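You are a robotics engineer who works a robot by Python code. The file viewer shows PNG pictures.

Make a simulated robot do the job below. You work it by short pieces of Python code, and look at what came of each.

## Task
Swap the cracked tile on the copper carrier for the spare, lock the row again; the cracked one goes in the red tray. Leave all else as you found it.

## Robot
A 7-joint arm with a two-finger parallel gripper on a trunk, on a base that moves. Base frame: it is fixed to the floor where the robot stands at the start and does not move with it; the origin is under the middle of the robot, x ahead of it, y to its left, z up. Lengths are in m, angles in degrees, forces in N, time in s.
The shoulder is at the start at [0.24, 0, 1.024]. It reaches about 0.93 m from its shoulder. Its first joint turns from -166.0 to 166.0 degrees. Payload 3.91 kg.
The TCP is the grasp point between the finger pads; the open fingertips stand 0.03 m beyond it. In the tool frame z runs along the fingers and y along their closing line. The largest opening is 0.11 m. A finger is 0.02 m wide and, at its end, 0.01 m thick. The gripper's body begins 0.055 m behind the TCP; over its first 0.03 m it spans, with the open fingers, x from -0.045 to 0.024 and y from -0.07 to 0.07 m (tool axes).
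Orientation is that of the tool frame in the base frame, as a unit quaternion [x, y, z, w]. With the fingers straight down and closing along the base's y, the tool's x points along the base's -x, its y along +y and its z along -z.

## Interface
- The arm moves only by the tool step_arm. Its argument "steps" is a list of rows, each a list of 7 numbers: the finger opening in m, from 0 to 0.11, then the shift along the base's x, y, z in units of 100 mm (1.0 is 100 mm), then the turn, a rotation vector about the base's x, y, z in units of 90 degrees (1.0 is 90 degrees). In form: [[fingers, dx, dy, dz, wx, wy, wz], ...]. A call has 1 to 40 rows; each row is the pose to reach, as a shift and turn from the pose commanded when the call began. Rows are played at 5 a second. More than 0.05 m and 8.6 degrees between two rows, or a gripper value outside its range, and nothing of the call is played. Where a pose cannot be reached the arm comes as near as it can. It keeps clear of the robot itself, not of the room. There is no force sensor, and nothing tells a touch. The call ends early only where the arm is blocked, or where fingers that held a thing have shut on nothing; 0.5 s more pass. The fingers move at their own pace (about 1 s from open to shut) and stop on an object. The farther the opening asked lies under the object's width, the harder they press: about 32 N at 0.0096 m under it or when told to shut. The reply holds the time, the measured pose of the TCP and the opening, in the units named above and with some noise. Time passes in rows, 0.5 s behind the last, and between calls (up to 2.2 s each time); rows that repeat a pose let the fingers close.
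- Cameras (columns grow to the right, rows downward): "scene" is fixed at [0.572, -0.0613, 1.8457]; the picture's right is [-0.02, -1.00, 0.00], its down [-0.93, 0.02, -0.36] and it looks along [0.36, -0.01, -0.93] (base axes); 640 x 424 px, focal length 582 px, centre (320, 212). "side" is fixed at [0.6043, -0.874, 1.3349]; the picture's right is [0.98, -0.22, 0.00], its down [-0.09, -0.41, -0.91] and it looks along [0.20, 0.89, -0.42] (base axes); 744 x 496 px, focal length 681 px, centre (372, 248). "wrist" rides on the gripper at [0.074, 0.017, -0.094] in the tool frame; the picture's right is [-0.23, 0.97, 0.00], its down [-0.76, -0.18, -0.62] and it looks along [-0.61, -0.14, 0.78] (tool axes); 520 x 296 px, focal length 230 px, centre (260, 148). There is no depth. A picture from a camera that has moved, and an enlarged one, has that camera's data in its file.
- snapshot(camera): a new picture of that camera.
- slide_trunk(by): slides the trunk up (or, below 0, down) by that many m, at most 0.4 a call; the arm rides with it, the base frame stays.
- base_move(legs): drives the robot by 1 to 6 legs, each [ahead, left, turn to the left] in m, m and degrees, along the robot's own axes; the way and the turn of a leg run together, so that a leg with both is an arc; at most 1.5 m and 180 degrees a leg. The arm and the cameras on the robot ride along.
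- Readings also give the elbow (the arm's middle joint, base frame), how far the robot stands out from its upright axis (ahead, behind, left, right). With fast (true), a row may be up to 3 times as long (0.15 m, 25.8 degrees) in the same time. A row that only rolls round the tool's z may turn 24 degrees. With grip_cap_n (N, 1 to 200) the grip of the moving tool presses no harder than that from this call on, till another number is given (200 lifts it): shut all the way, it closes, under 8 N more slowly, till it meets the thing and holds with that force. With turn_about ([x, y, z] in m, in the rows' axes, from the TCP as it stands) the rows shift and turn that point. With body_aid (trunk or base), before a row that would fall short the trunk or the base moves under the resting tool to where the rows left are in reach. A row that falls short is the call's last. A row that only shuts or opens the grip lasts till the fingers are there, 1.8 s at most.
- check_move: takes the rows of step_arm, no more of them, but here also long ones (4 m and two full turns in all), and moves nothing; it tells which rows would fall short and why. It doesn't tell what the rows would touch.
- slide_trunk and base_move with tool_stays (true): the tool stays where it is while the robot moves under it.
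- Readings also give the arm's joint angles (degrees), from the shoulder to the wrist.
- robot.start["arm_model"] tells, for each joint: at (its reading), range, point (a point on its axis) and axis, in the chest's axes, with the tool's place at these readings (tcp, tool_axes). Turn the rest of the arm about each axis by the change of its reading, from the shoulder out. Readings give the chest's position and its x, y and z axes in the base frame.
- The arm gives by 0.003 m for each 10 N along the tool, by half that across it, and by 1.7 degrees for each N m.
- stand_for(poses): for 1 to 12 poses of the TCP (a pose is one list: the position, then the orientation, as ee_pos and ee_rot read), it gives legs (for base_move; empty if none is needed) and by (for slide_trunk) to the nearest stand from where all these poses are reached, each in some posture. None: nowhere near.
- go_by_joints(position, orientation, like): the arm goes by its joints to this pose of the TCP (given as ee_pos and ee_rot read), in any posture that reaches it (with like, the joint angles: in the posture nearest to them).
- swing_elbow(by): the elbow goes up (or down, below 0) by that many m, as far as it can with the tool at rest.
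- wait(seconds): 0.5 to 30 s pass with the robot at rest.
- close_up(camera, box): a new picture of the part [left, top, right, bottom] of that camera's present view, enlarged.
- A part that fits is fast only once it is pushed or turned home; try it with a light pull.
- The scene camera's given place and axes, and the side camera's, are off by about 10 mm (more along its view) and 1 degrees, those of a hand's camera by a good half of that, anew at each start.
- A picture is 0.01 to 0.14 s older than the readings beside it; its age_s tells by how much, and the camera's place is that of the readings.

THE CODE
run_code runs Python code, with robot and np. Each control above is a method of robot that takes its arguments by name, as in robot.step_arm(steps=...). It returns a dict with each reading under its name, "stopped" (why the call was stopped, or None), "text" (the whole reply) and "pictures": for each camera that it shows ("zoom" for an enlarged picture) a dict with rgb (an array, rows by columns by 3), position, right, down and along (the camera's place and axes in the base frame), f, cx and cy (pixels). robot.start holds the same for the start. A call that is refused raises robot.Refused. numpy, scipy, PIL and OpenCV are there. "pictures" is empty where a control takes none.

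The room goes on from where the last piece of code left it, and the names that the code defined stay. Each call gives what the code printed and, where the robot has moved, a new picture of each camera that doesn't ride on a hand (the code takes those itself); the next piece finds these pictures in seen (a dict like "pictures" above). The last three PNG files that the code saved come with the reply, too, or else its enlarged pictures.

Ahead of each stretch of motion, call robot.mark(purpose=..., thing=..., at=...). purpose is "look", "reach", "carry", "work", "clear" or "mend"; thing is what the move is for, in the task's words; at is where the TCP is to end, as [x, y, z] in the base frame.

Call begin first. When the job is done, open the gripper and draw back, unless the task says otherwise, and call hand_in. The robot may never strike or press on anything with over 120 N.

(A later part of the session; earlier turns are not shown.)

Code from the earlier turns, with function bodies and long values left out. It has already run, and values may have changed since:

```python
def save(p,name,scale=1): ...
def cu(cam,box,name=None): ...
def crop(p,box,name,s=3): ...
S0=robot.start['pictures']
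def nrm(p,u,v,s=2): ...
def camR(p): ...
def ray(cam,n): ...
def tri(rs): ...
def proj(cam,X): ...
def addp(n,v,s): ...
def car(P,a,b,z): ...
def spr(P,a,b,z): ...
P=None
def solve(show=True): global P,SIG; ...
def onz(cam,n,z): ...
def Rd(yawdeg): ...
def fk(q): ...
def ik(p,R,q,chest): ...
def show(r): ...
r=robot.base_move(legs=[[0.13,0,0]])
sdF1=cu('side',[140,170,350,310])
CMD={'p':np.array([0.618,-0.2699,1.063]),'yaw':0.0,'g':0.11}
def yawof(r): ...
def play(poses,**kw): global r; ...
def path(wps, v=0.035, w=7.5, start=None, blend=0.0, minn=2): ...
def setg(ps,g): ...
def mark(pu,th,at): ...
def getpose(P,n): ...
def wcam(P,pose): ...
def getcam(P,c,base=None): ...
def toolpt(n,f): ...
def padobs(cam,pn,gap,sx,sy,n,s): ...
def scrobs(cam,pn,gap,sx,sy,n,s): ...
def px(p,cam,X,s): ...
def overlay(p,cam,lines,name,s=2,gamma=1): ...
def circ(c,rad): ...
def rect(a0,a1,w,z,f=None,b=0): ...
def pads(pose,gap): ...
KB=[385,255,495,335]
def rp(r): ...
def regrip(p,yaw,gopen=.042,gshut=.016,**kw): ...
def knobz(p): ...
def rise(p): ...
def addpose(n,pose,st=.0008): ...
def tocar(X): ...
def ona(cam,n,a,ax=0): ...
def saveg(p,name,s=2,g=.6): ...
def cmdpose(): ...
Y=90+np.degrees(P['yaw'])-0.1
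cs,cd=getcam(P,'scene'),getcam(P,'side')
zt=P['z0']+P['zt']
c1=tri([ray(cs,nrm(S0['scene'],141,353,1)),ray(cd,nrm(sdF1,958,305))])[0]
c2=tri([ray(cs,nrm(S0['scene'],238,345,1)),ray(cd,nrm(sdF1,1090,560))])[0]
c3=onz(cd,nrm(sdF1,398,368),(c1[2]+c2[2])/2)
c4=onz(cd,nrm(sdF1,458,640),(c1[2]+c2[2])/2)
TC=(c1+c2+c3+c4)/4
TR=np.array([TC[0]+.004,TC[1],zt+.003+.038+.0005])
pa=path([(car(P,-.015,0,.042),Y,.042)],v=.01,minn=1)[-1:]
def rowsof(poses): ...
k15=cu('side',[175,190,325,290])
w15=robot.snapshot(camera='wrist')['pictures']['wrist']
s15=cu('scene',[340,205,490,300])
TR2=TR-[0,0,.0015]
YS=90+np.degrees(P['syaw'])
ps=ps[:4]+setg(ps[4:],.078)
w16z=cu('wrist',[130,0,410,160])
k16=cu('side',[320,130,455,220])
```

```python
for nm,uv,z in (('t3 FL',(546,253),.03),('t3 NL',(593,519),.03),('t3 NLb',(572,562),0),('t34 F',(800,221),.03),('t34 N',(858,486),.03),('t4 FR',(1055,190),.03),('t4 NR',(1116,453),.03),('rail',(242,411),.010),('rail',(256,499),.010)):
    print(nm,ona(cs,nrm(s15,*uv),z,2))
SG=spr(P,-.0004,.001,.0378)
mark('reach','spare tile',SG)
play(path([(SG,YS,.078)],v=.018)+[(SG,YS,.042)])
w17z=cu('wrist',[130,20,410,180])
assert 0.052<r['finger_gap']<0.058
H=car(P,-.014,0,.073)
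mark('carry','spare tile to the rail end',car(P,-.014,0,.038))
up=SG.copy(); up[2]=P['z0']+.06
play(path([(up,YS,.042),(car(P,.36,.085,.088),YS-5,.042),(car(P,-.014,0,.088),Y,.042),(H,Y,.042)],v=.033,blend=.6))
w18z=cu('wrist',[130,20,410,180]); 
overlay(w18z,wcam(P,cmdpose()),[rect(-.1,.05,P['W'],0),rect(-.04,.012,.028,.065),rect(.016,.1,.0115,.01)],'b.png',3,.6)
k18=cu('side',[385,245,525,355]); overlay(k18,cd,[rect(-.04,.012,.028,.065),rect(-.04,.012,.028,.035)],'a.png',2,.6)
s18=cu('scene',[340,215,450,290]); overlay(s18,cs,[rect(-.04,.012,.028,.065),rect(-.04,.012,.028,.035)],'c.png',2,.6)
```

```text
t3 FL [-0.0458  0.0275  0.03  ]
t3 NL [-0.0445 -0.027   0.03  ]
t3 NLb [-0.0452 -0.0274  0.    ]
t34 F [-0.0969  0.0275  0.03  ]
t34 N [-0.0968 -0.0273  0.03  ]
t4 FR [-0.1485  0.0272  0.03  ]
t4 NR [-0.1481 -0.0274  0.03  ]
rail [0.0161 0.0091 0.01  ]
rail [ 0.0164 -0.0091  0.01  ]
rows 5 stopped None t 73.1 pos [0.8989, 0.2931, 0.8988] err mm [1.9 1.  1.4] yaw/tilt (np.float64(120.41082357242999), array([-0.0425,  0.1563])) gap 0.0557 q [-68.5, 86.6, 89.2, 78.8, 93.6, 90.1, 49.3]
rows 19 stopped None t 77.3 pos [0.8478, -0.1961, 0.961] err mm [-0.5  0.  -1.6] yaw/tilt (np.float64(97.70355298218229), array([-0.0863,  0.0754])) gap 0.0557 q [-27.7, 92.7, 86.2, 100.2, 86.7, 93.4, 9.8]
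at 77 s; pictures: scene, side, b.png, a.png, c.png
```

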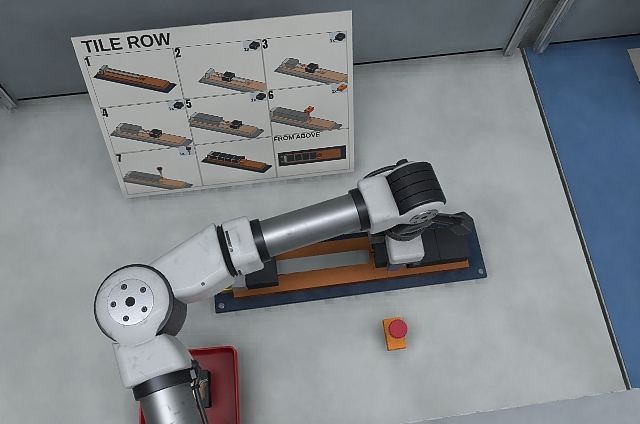

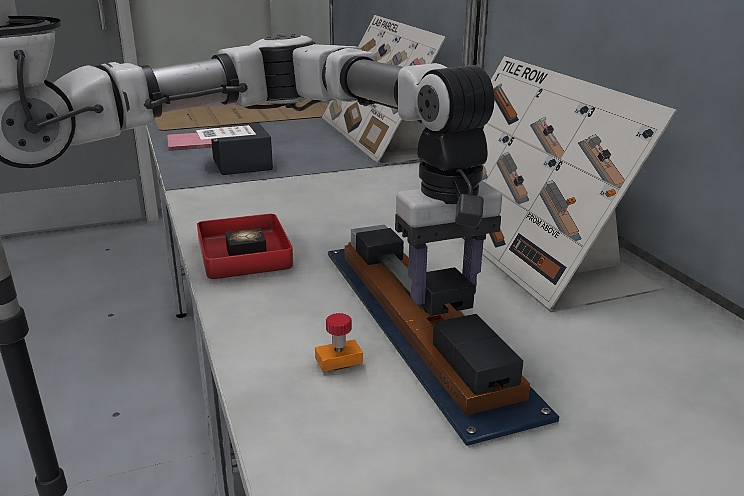

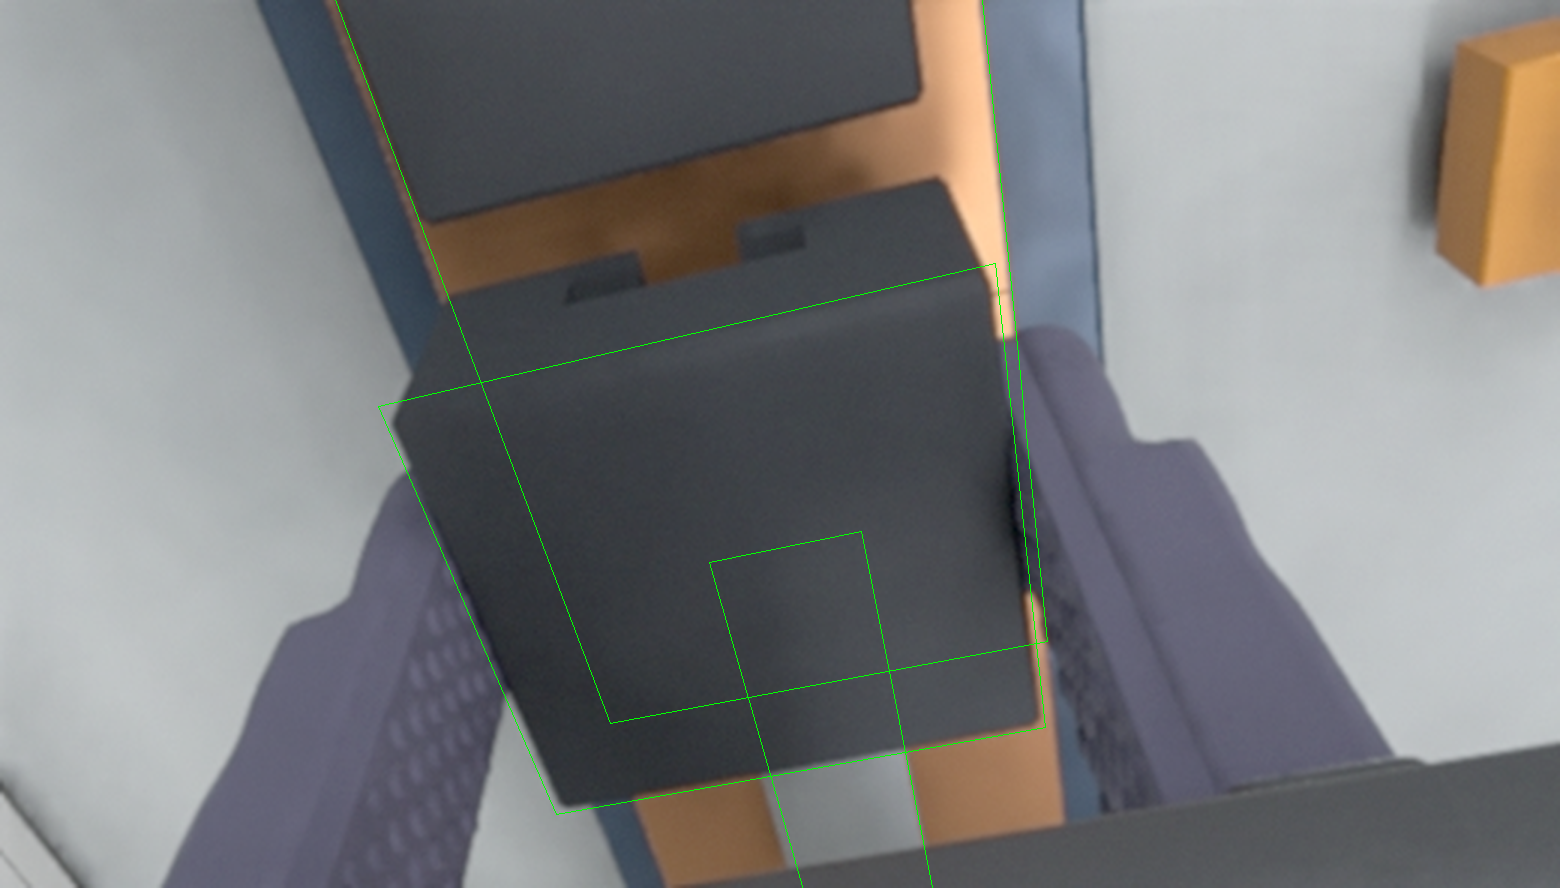

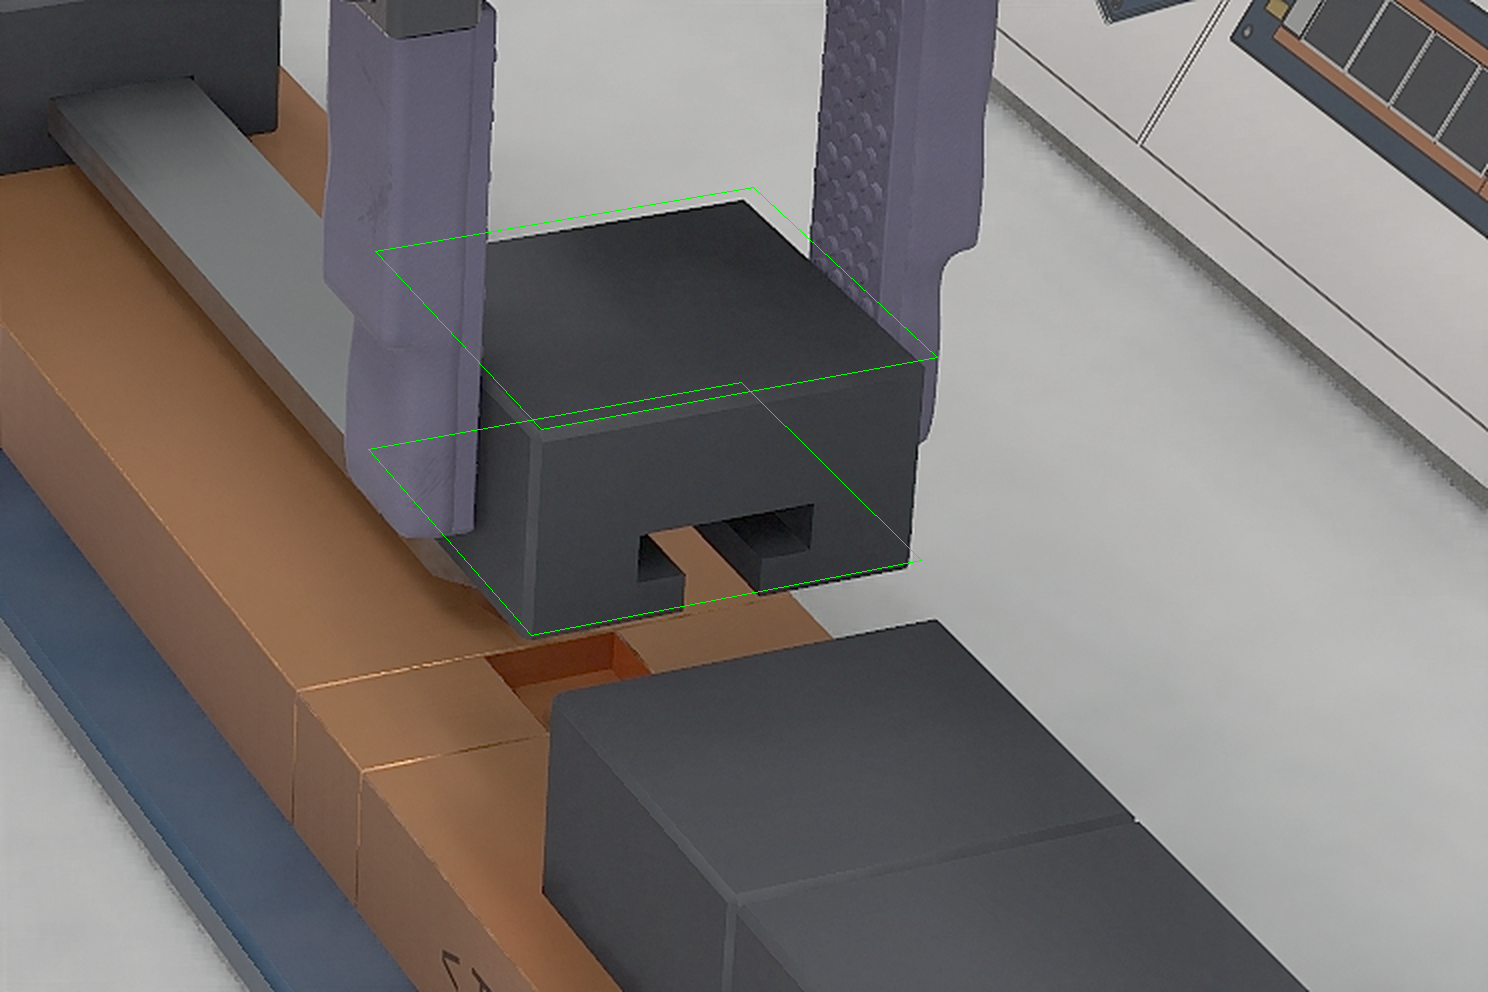

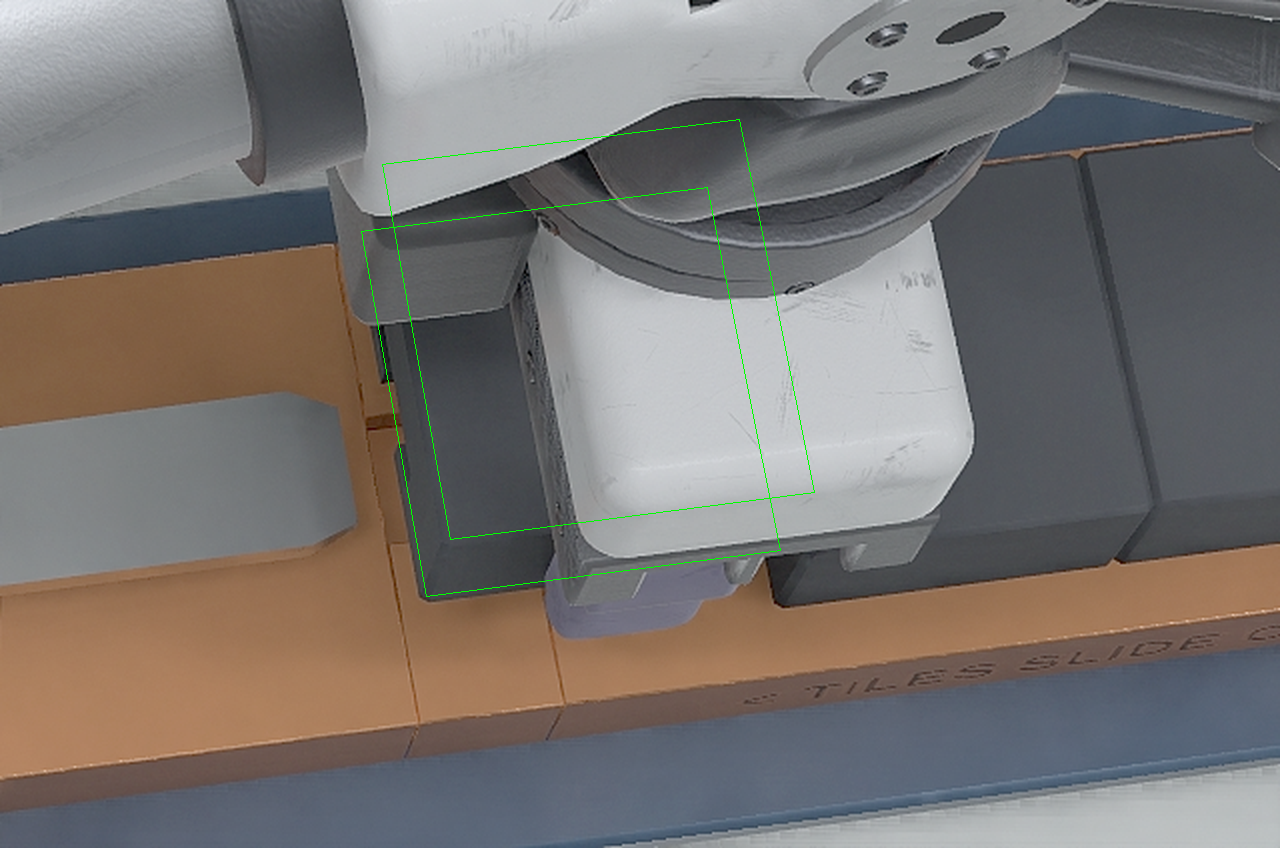

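```python
D=car(P,-.014,.0005,.0391)
mark('carry','spare tile to the rail end',D)
play(path([(D,Y,.042)],v=.012))
k19=cu('side',[385,265,505,355]); overlay(k19,cd,[rect(-.04,.012,.028,.030),rect(-.04,.012,.028,0)],'a.png',2,.6)
s19=cu('scene',[340,225,430,285]); overlay(s19,cs,[rect(-.04,.012,.028,0),rect(-.04,.012,.0057,0)],'c.png',2,.6)
```

```text
rows 5 stopped None t 78.6 pos [0.8494, -0.1958, 0.9289] err mm [0.6 0.3 0.2] yaw/tilt (np.float64(97.70362512367957), array([-0.0109,  0.1617])) gap 0.0557 q [-27.8, 90.5, 89.1, 100.4, 89.4, 91.0, 9.7]
at 79 s; pictures: scene, side, a.png, c.png
```

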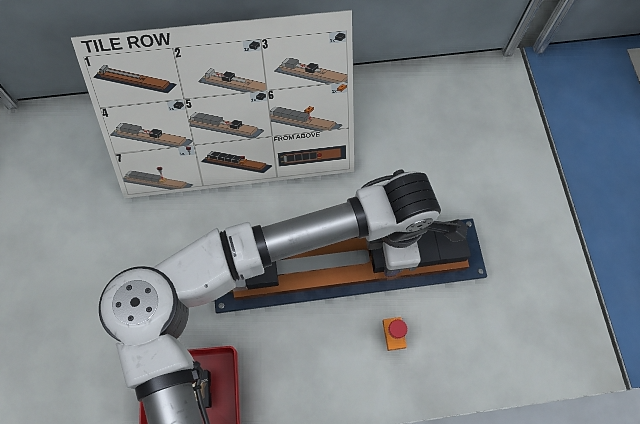

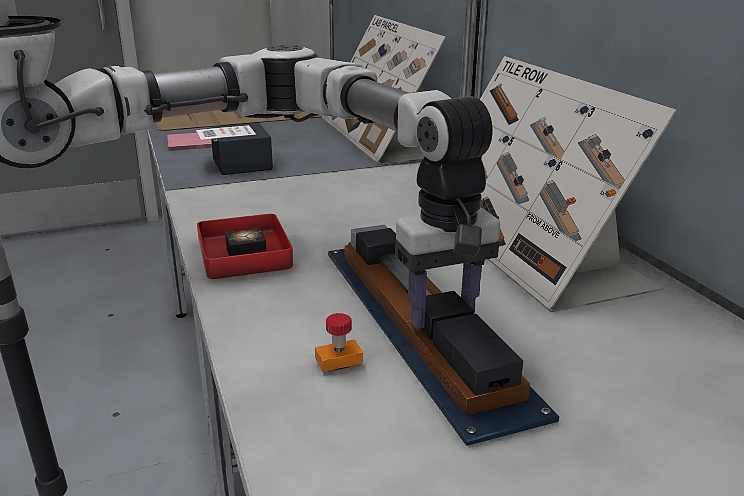

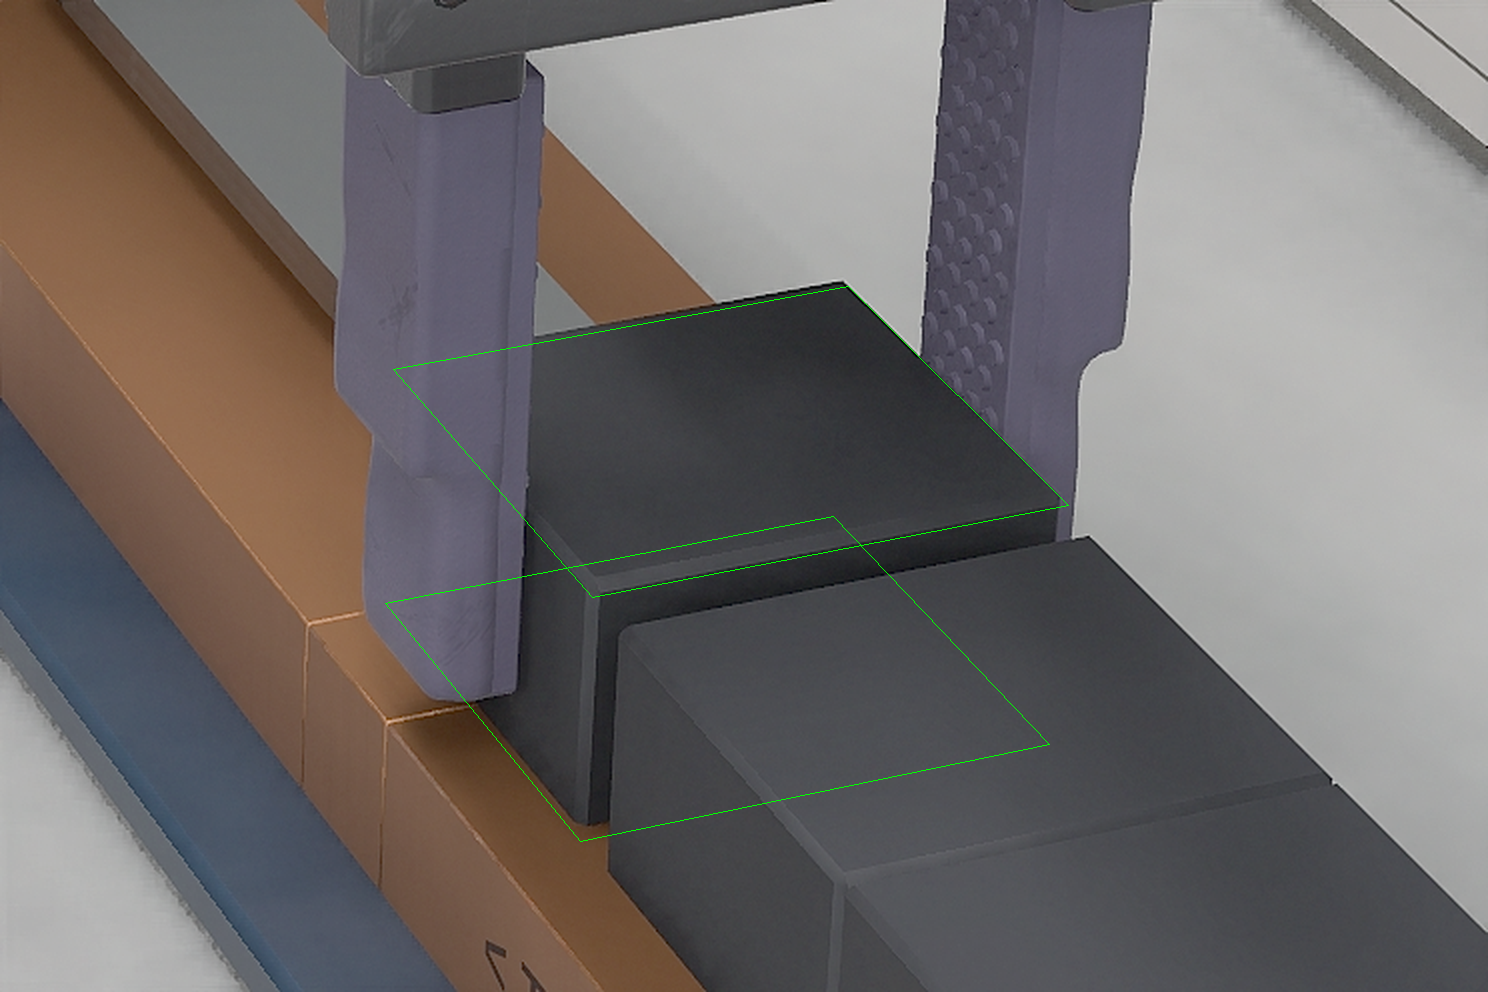

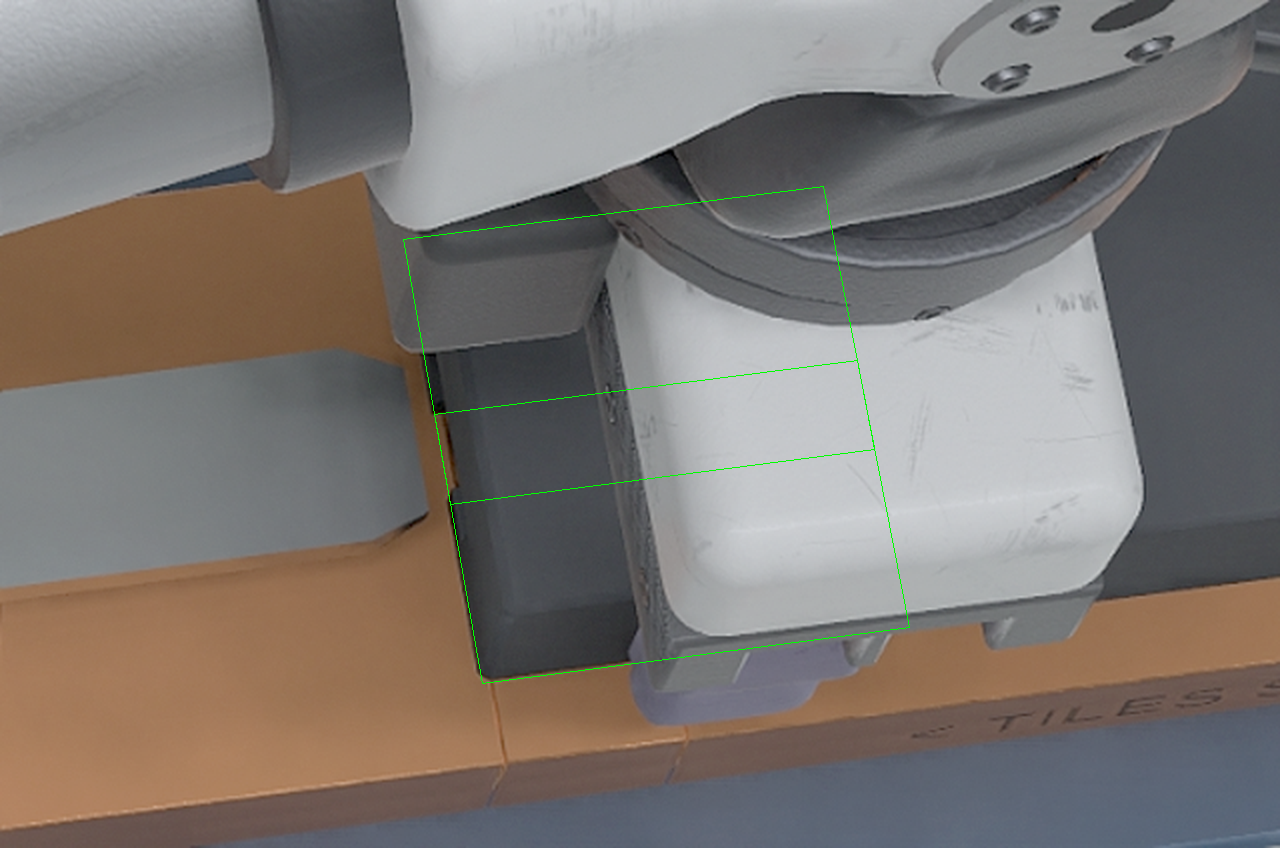

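```python
mark('work','slide the spare tile onto the rail',car(P,.1465,0,.038))
play([(car(P,-.0135,.0003,.0381),Y,.042)]+path([(car(P,.004,.0002,.0381),Y,.042)],v=.006,start=(car(P,-.0135,.0003,.0381),Y,.042)))
k20=cu('side',[385,265,505,355]); overlay(k20,cd,[rect(-.022,.030,.028,.030),rect(-.022,.030,.028,0)],'a.png',2,.6)
s20=cu('scene',[340,225,430,285]); overlay(s20,cs,[rect(-.022,.030,.028,0)],'c.png',1,.6)
```

```text
rows 6 stopped None t 80.2 pos [0.8469, -0.1785, 0.9281] err mm [ 0.8 -0.2  0.4] yaw/tilt (np.float64(97.7036665425907), array([0.0754, 0.0863])) gap 0.0557 q [-30.5, 89.8, 88.6, 102.3, 89.9, 91.5, 10.5]
at 80 s; pictures: scene, side, a.png, c.png
```

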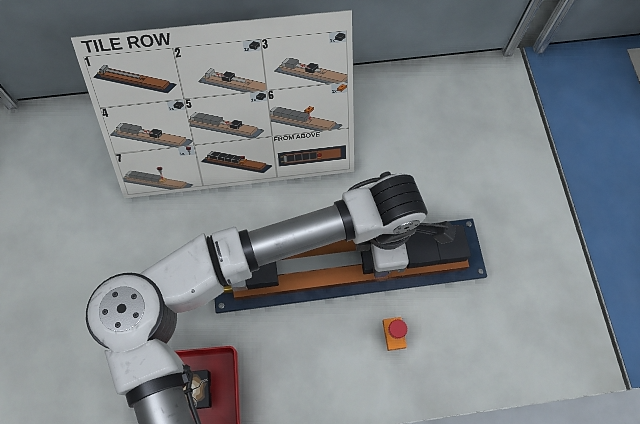

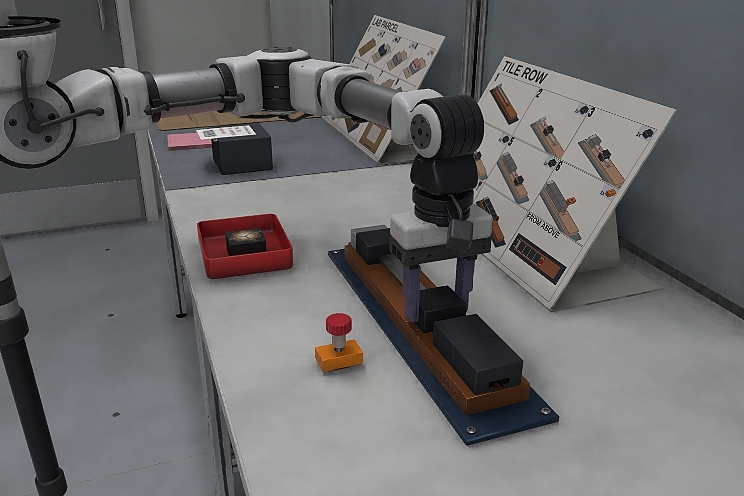

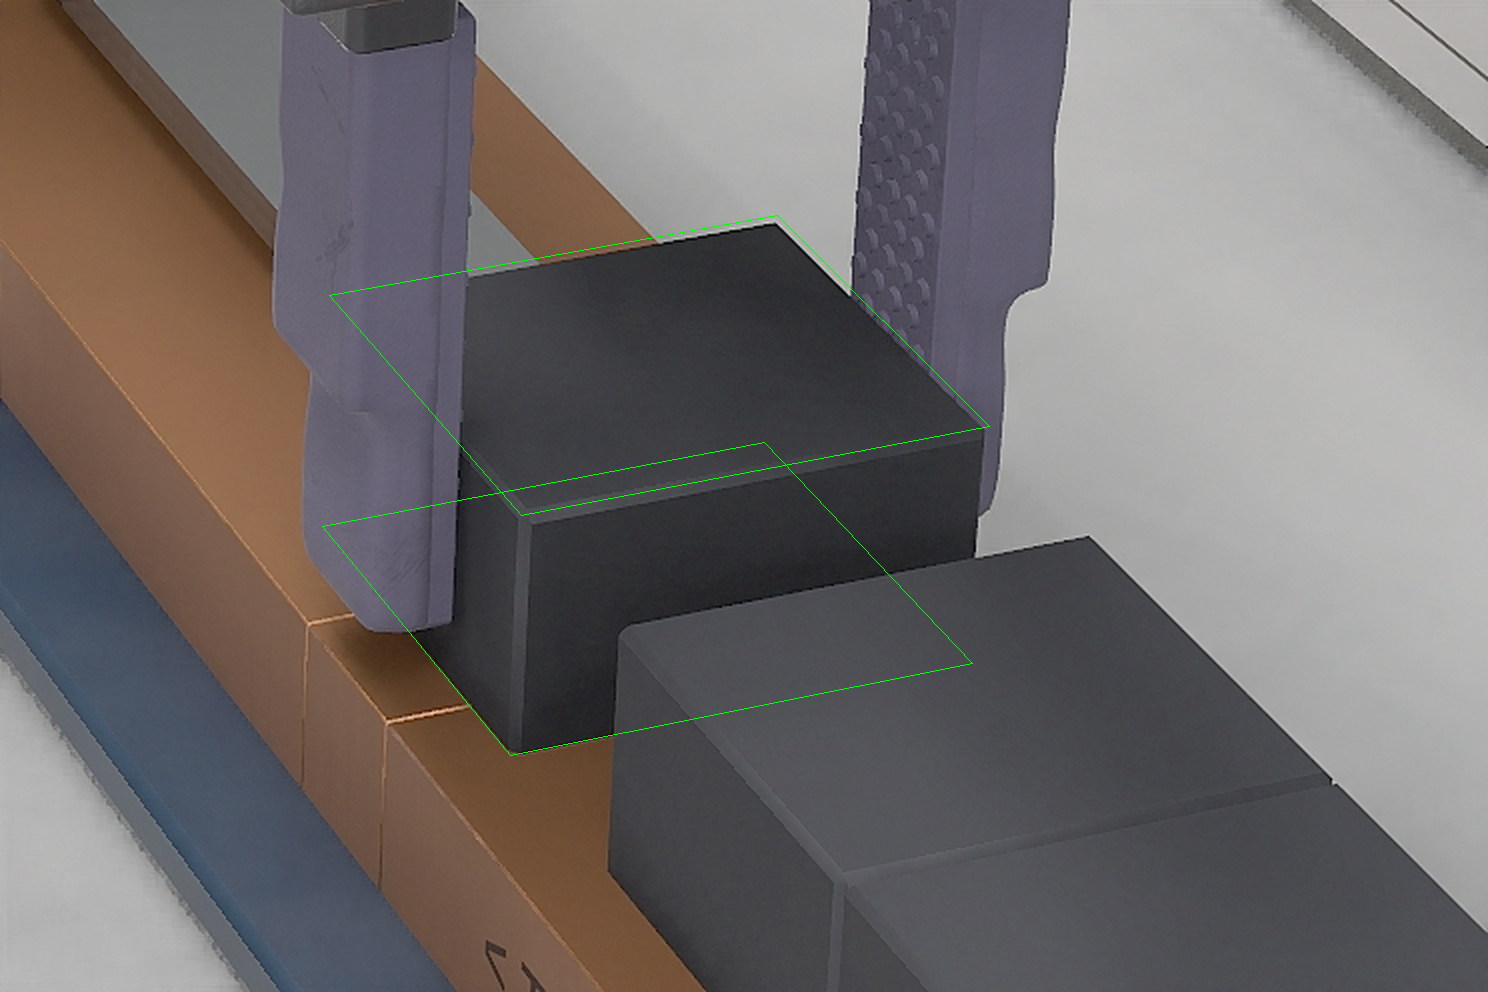

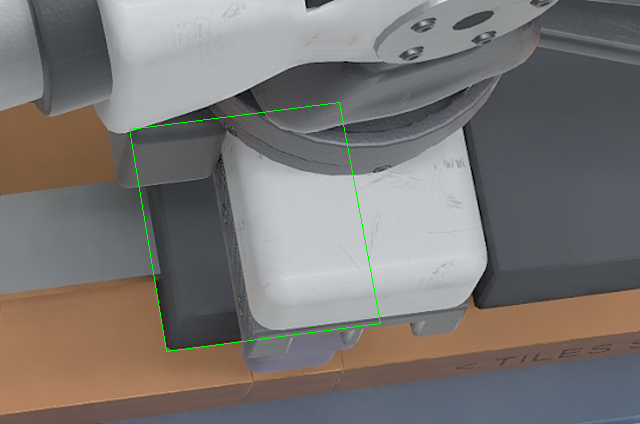

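```python
E=car(P,.147,0,.038)
mark('work','slide the spare tile home on the rail',E)
ps=path([(car(P,.141,0,.038),Y,.042)],v=.015)+[(car(P,.145,0,.038),Y,.042),(E,Y,.042)]
play(ps)
assert np.linalg.norm(np.array(r['ee_pos'])-E)<.004
mark('clear','spare tile',E)
play([(E,Y,.076)])
T4=car(P,-.1225,0,.038)
mark('reach','last good tile',T4)
play(path([(car(P,.01,0,.046),Y,.076),(T4,Y,.076)],v=.03,blend=2))
k21=cu('side',[330,215,570,415]); saveg(k21,'a.png',2,.6)
s21=cu('scene',[215,220,395,310]); overlay(s21,cs,[rect(.1204,.1724,.028,.03)],'c.png',2,.6)
w21z=cu('wrist',[130,20,410,180]); overlay(w21z,wcam(P,cmdpose()),[rect(P['aR'],.0,P['W'],0),rect(-.1485,-.0965,.028,.03)],'b.png',2,.6)
```

```text
rows 13 stopped None t 83.1 pos [0.8277, -0.0368, 0.928] err mm [ 0.9 -0.2  0.4] yaw/tilt (np.float64(97.5419582638524), array([0.0755, 0.0862])) gap 0.0557 q [-51.9, 90.2, 88.8, 113.0, 89.4, 91.1, 21.3]
rows 1 stopped None t 84.1 pos [0.8277, -0.0365, 0.9278] err mm [0.9 0.1 0.2] yaw/tilt (np.float64(97.7036097623941), array([ 0., -0.])) gap 0.0757 q [-52.0, 90.2, 88.8, 113.0, 89.3, 91.1, 21.5]
rows 11 stopped None t 86.8 pos [0.8632, -0.3016, 0.9298] err mm [0.4 2.  2.2] yaw/tilt (np.float64(97.70355298218229), array([-0.0863,  0.0754])) gap 0.0757 q [-11.1, 89.9, 88.7, 85.4, 90.1, 91.4, 8.1]
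at 87 s; pictures: scene, side, a.png, c.png, b.png
```

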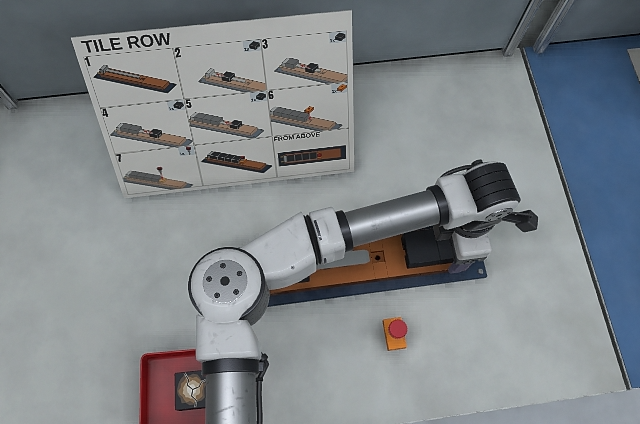

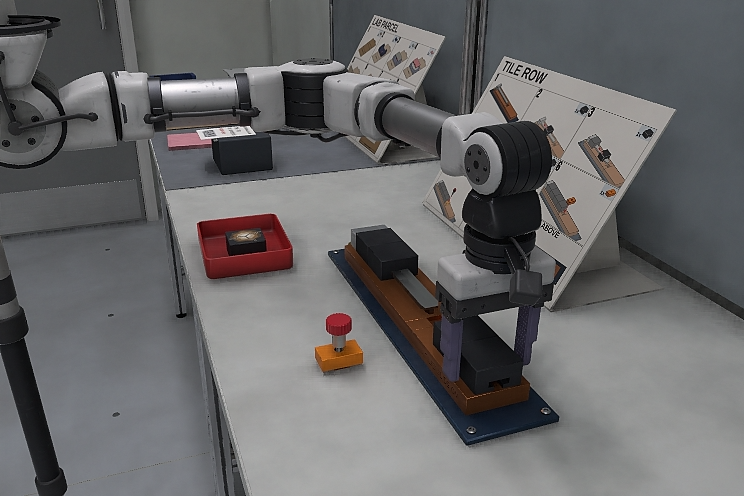

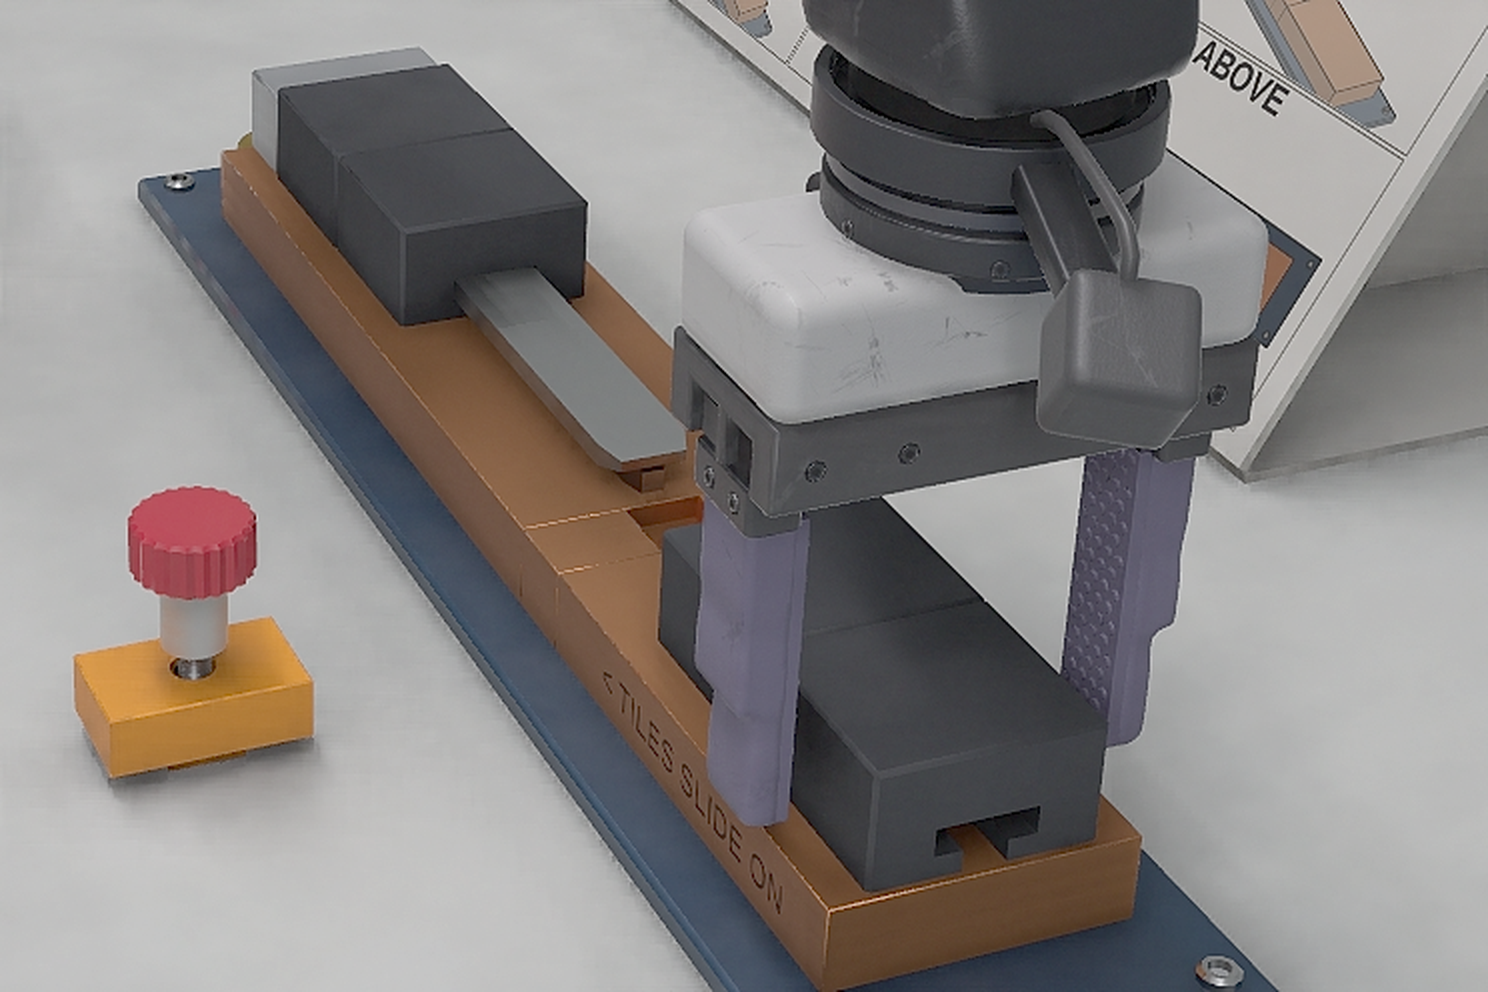

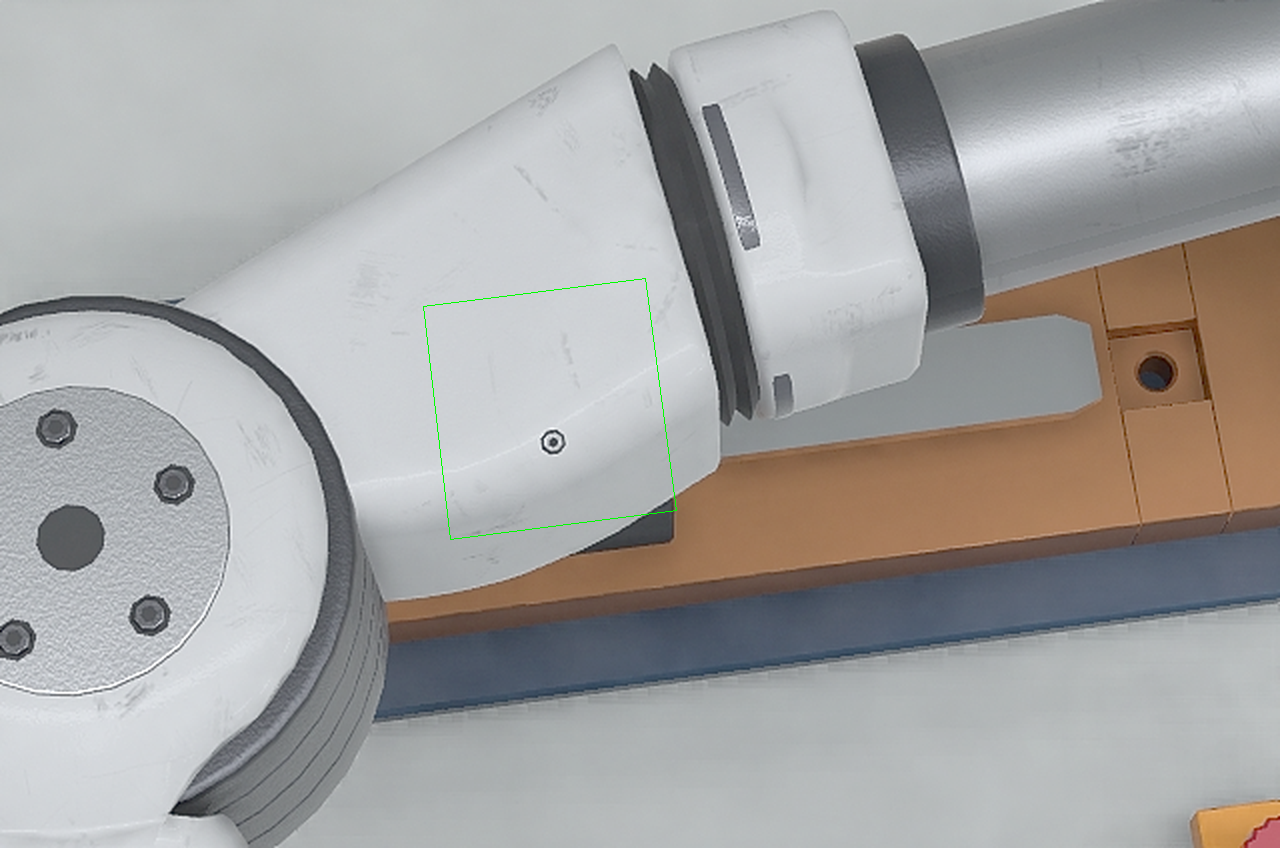

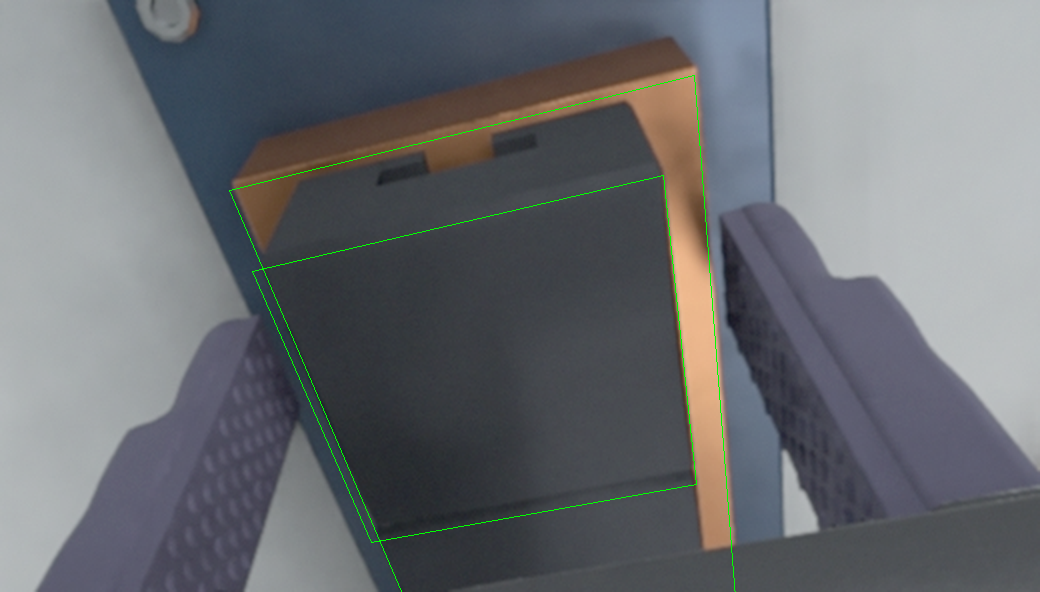

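```python
mark('work','slide the two good tiles back onto the rail',car(P,.043,0,.038))
play([(T4,Y,.042)]+path([(car(P,-.064,0,.0384),Y,.042)],v=.011,start=(T4,Y,.042)))
k22=cu('side',[385,265,550,385]); overlay(k22,cd,[rect(-.039,.013,.028,.030),rect(-.091,.013,.028,0)],'a.png',2,.6)
s22=cu('scene',[340,225,430,285]); overlay(s22,cs,[rect(-.039,.013,.028,0),rect(-.039,.013,.0057,0)],'c.png',2,.6)
```

```text
rows 8 stopped None t 89.3 pos [0.8563, -0.2453, 0.9291] err mm [1.3 0.4 1.1] yaw/tilt (np.float64(97.7036097623941), array([ 0., -0.])) gap 0.0558 q [-20.1, 90.0, 88.8, 94.3, 89.8, 91.2, 8.3]
at 89 s; pictures: scene, side, a.png, c.png
```

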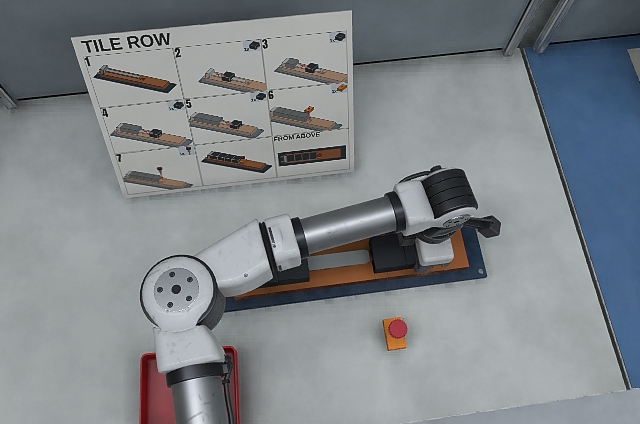

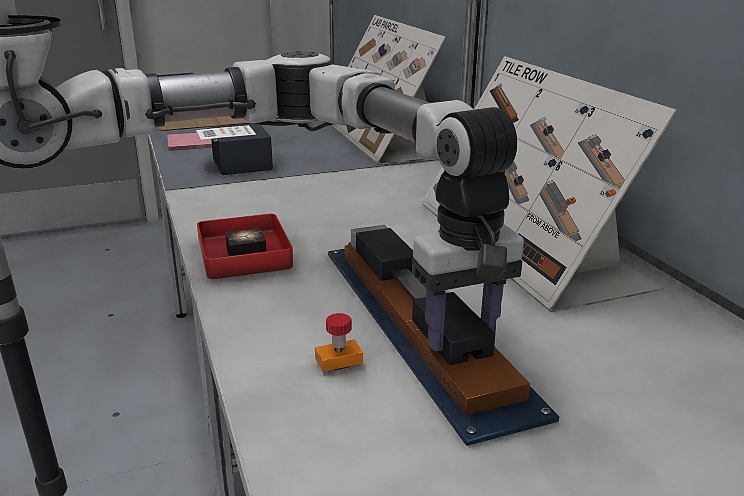

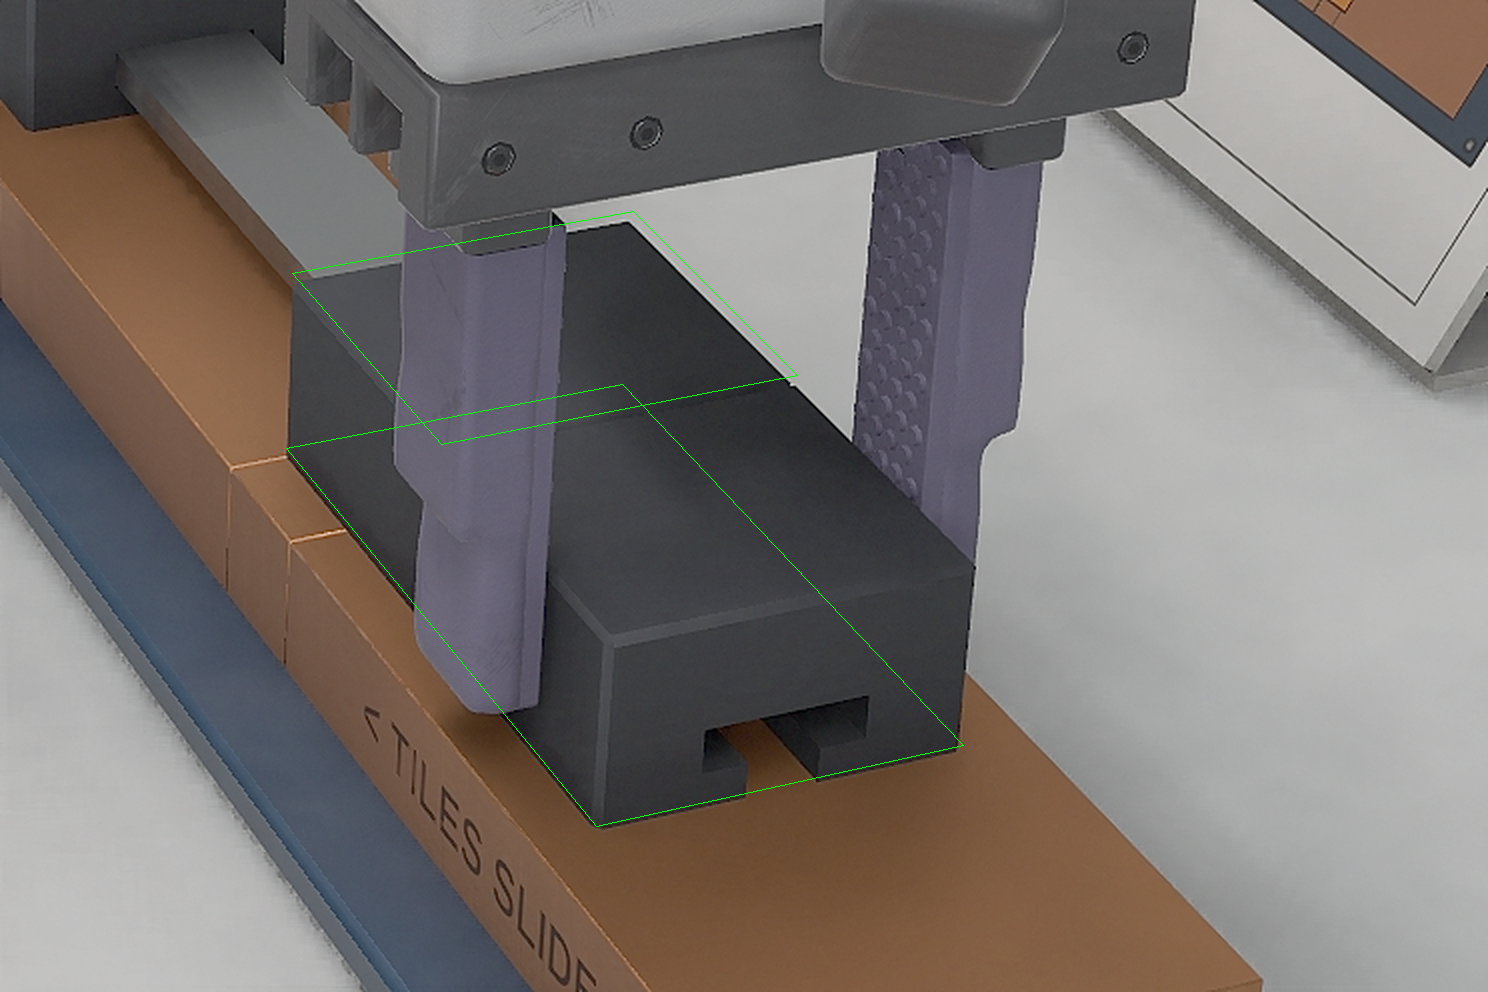

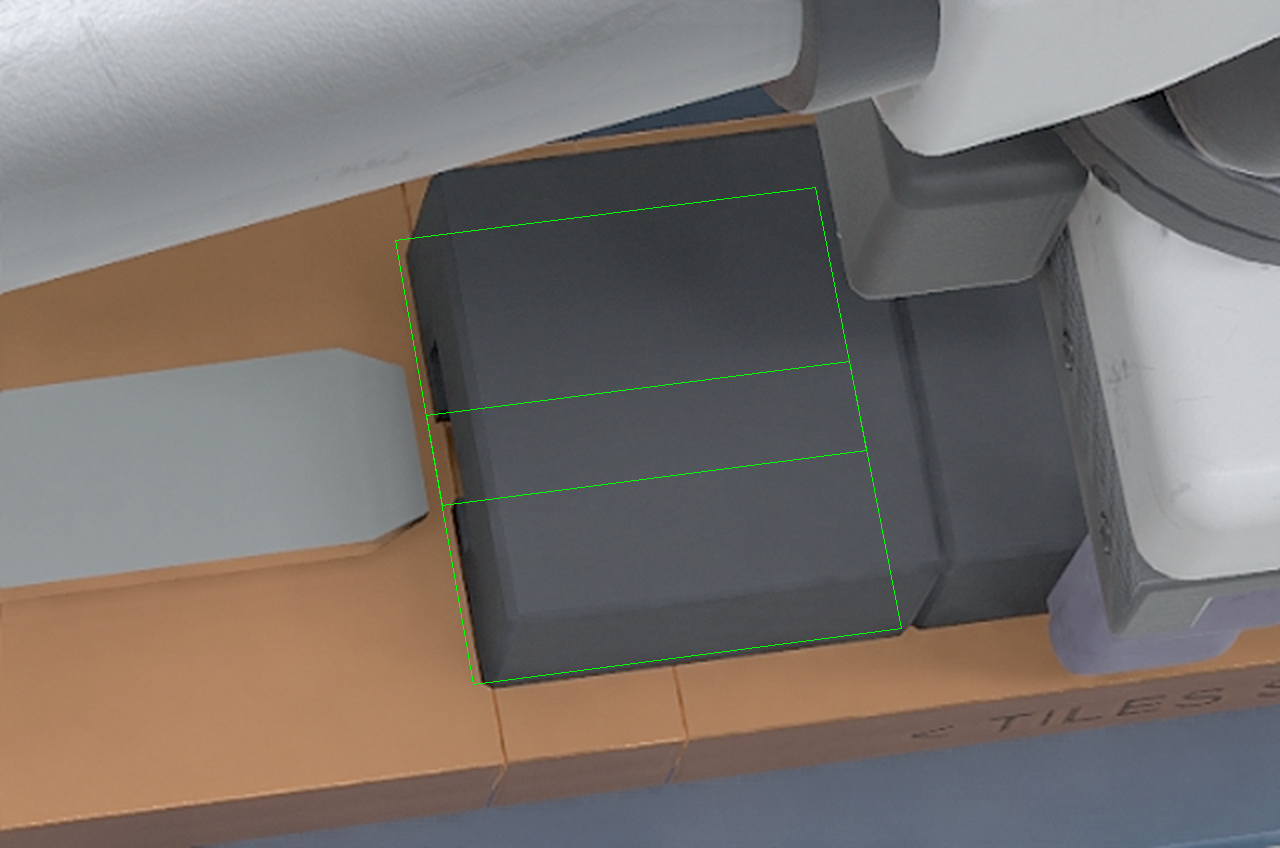

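```python
E=car(P,.0453,0,.0384)
mark('work','slide the two good tiles back onto the rail',E)
play(path([(car(P,-.044,0.0002,.0384),Y,.042)],v=.007))
assert np.linalg.norm(np.array(r['ee_pos'])-CMD['p'])<.0035
ps=path([(car(P,.039,0,.0384),Y,.042)],v=.008)+[(car(P,.043,0,.0384),Y,.042),(E,Y,.042)]
play(ps)
k23=cu('side',KB); saveg(k23,'a.png',2,.6)
w23z=cu('wrist',[130,20,410,180]); overlay(w23z,wcam(P,cmdpose()),[rect(-.011,.011,P['W'],0),rect(-.011,.011,.0101,0),rect(.016,.068,.028,0)],'b.png',3,.6)
s23=cu('scene',[360,305,440,360]); overlay(s23,cs,[rect(-.02,.01,.025,-.0095,b=-.13)],'c.png',2,1)
```

```text
rows 5 stopped None t 90.6 pos [0.8518, -0.2263, 0.9287] err mm [-0.7 -0.5  0.7] yaw/tilt (np.float64(97.54190145152344), array([ 0., -0.])) gap 0.0558 q [-23.3, 90.1, 88.8, 97.0, 89.8, 91.2, 8.8]
rows 14 stopped None t 93.6 pos [0.8429, -0.1381, 0.9304] err mm [ 2.5 -0.7  2.4] yaw/tilt (np.float64(97.7036097623941), array([ 0., -0.])) gap 0.0558 q [-36.7, 90.3, 89.0, 106.2, 89.4, 90.9, 13.0]
at 94 s; pictures: scene, side, a.png, b.png, c.png
```

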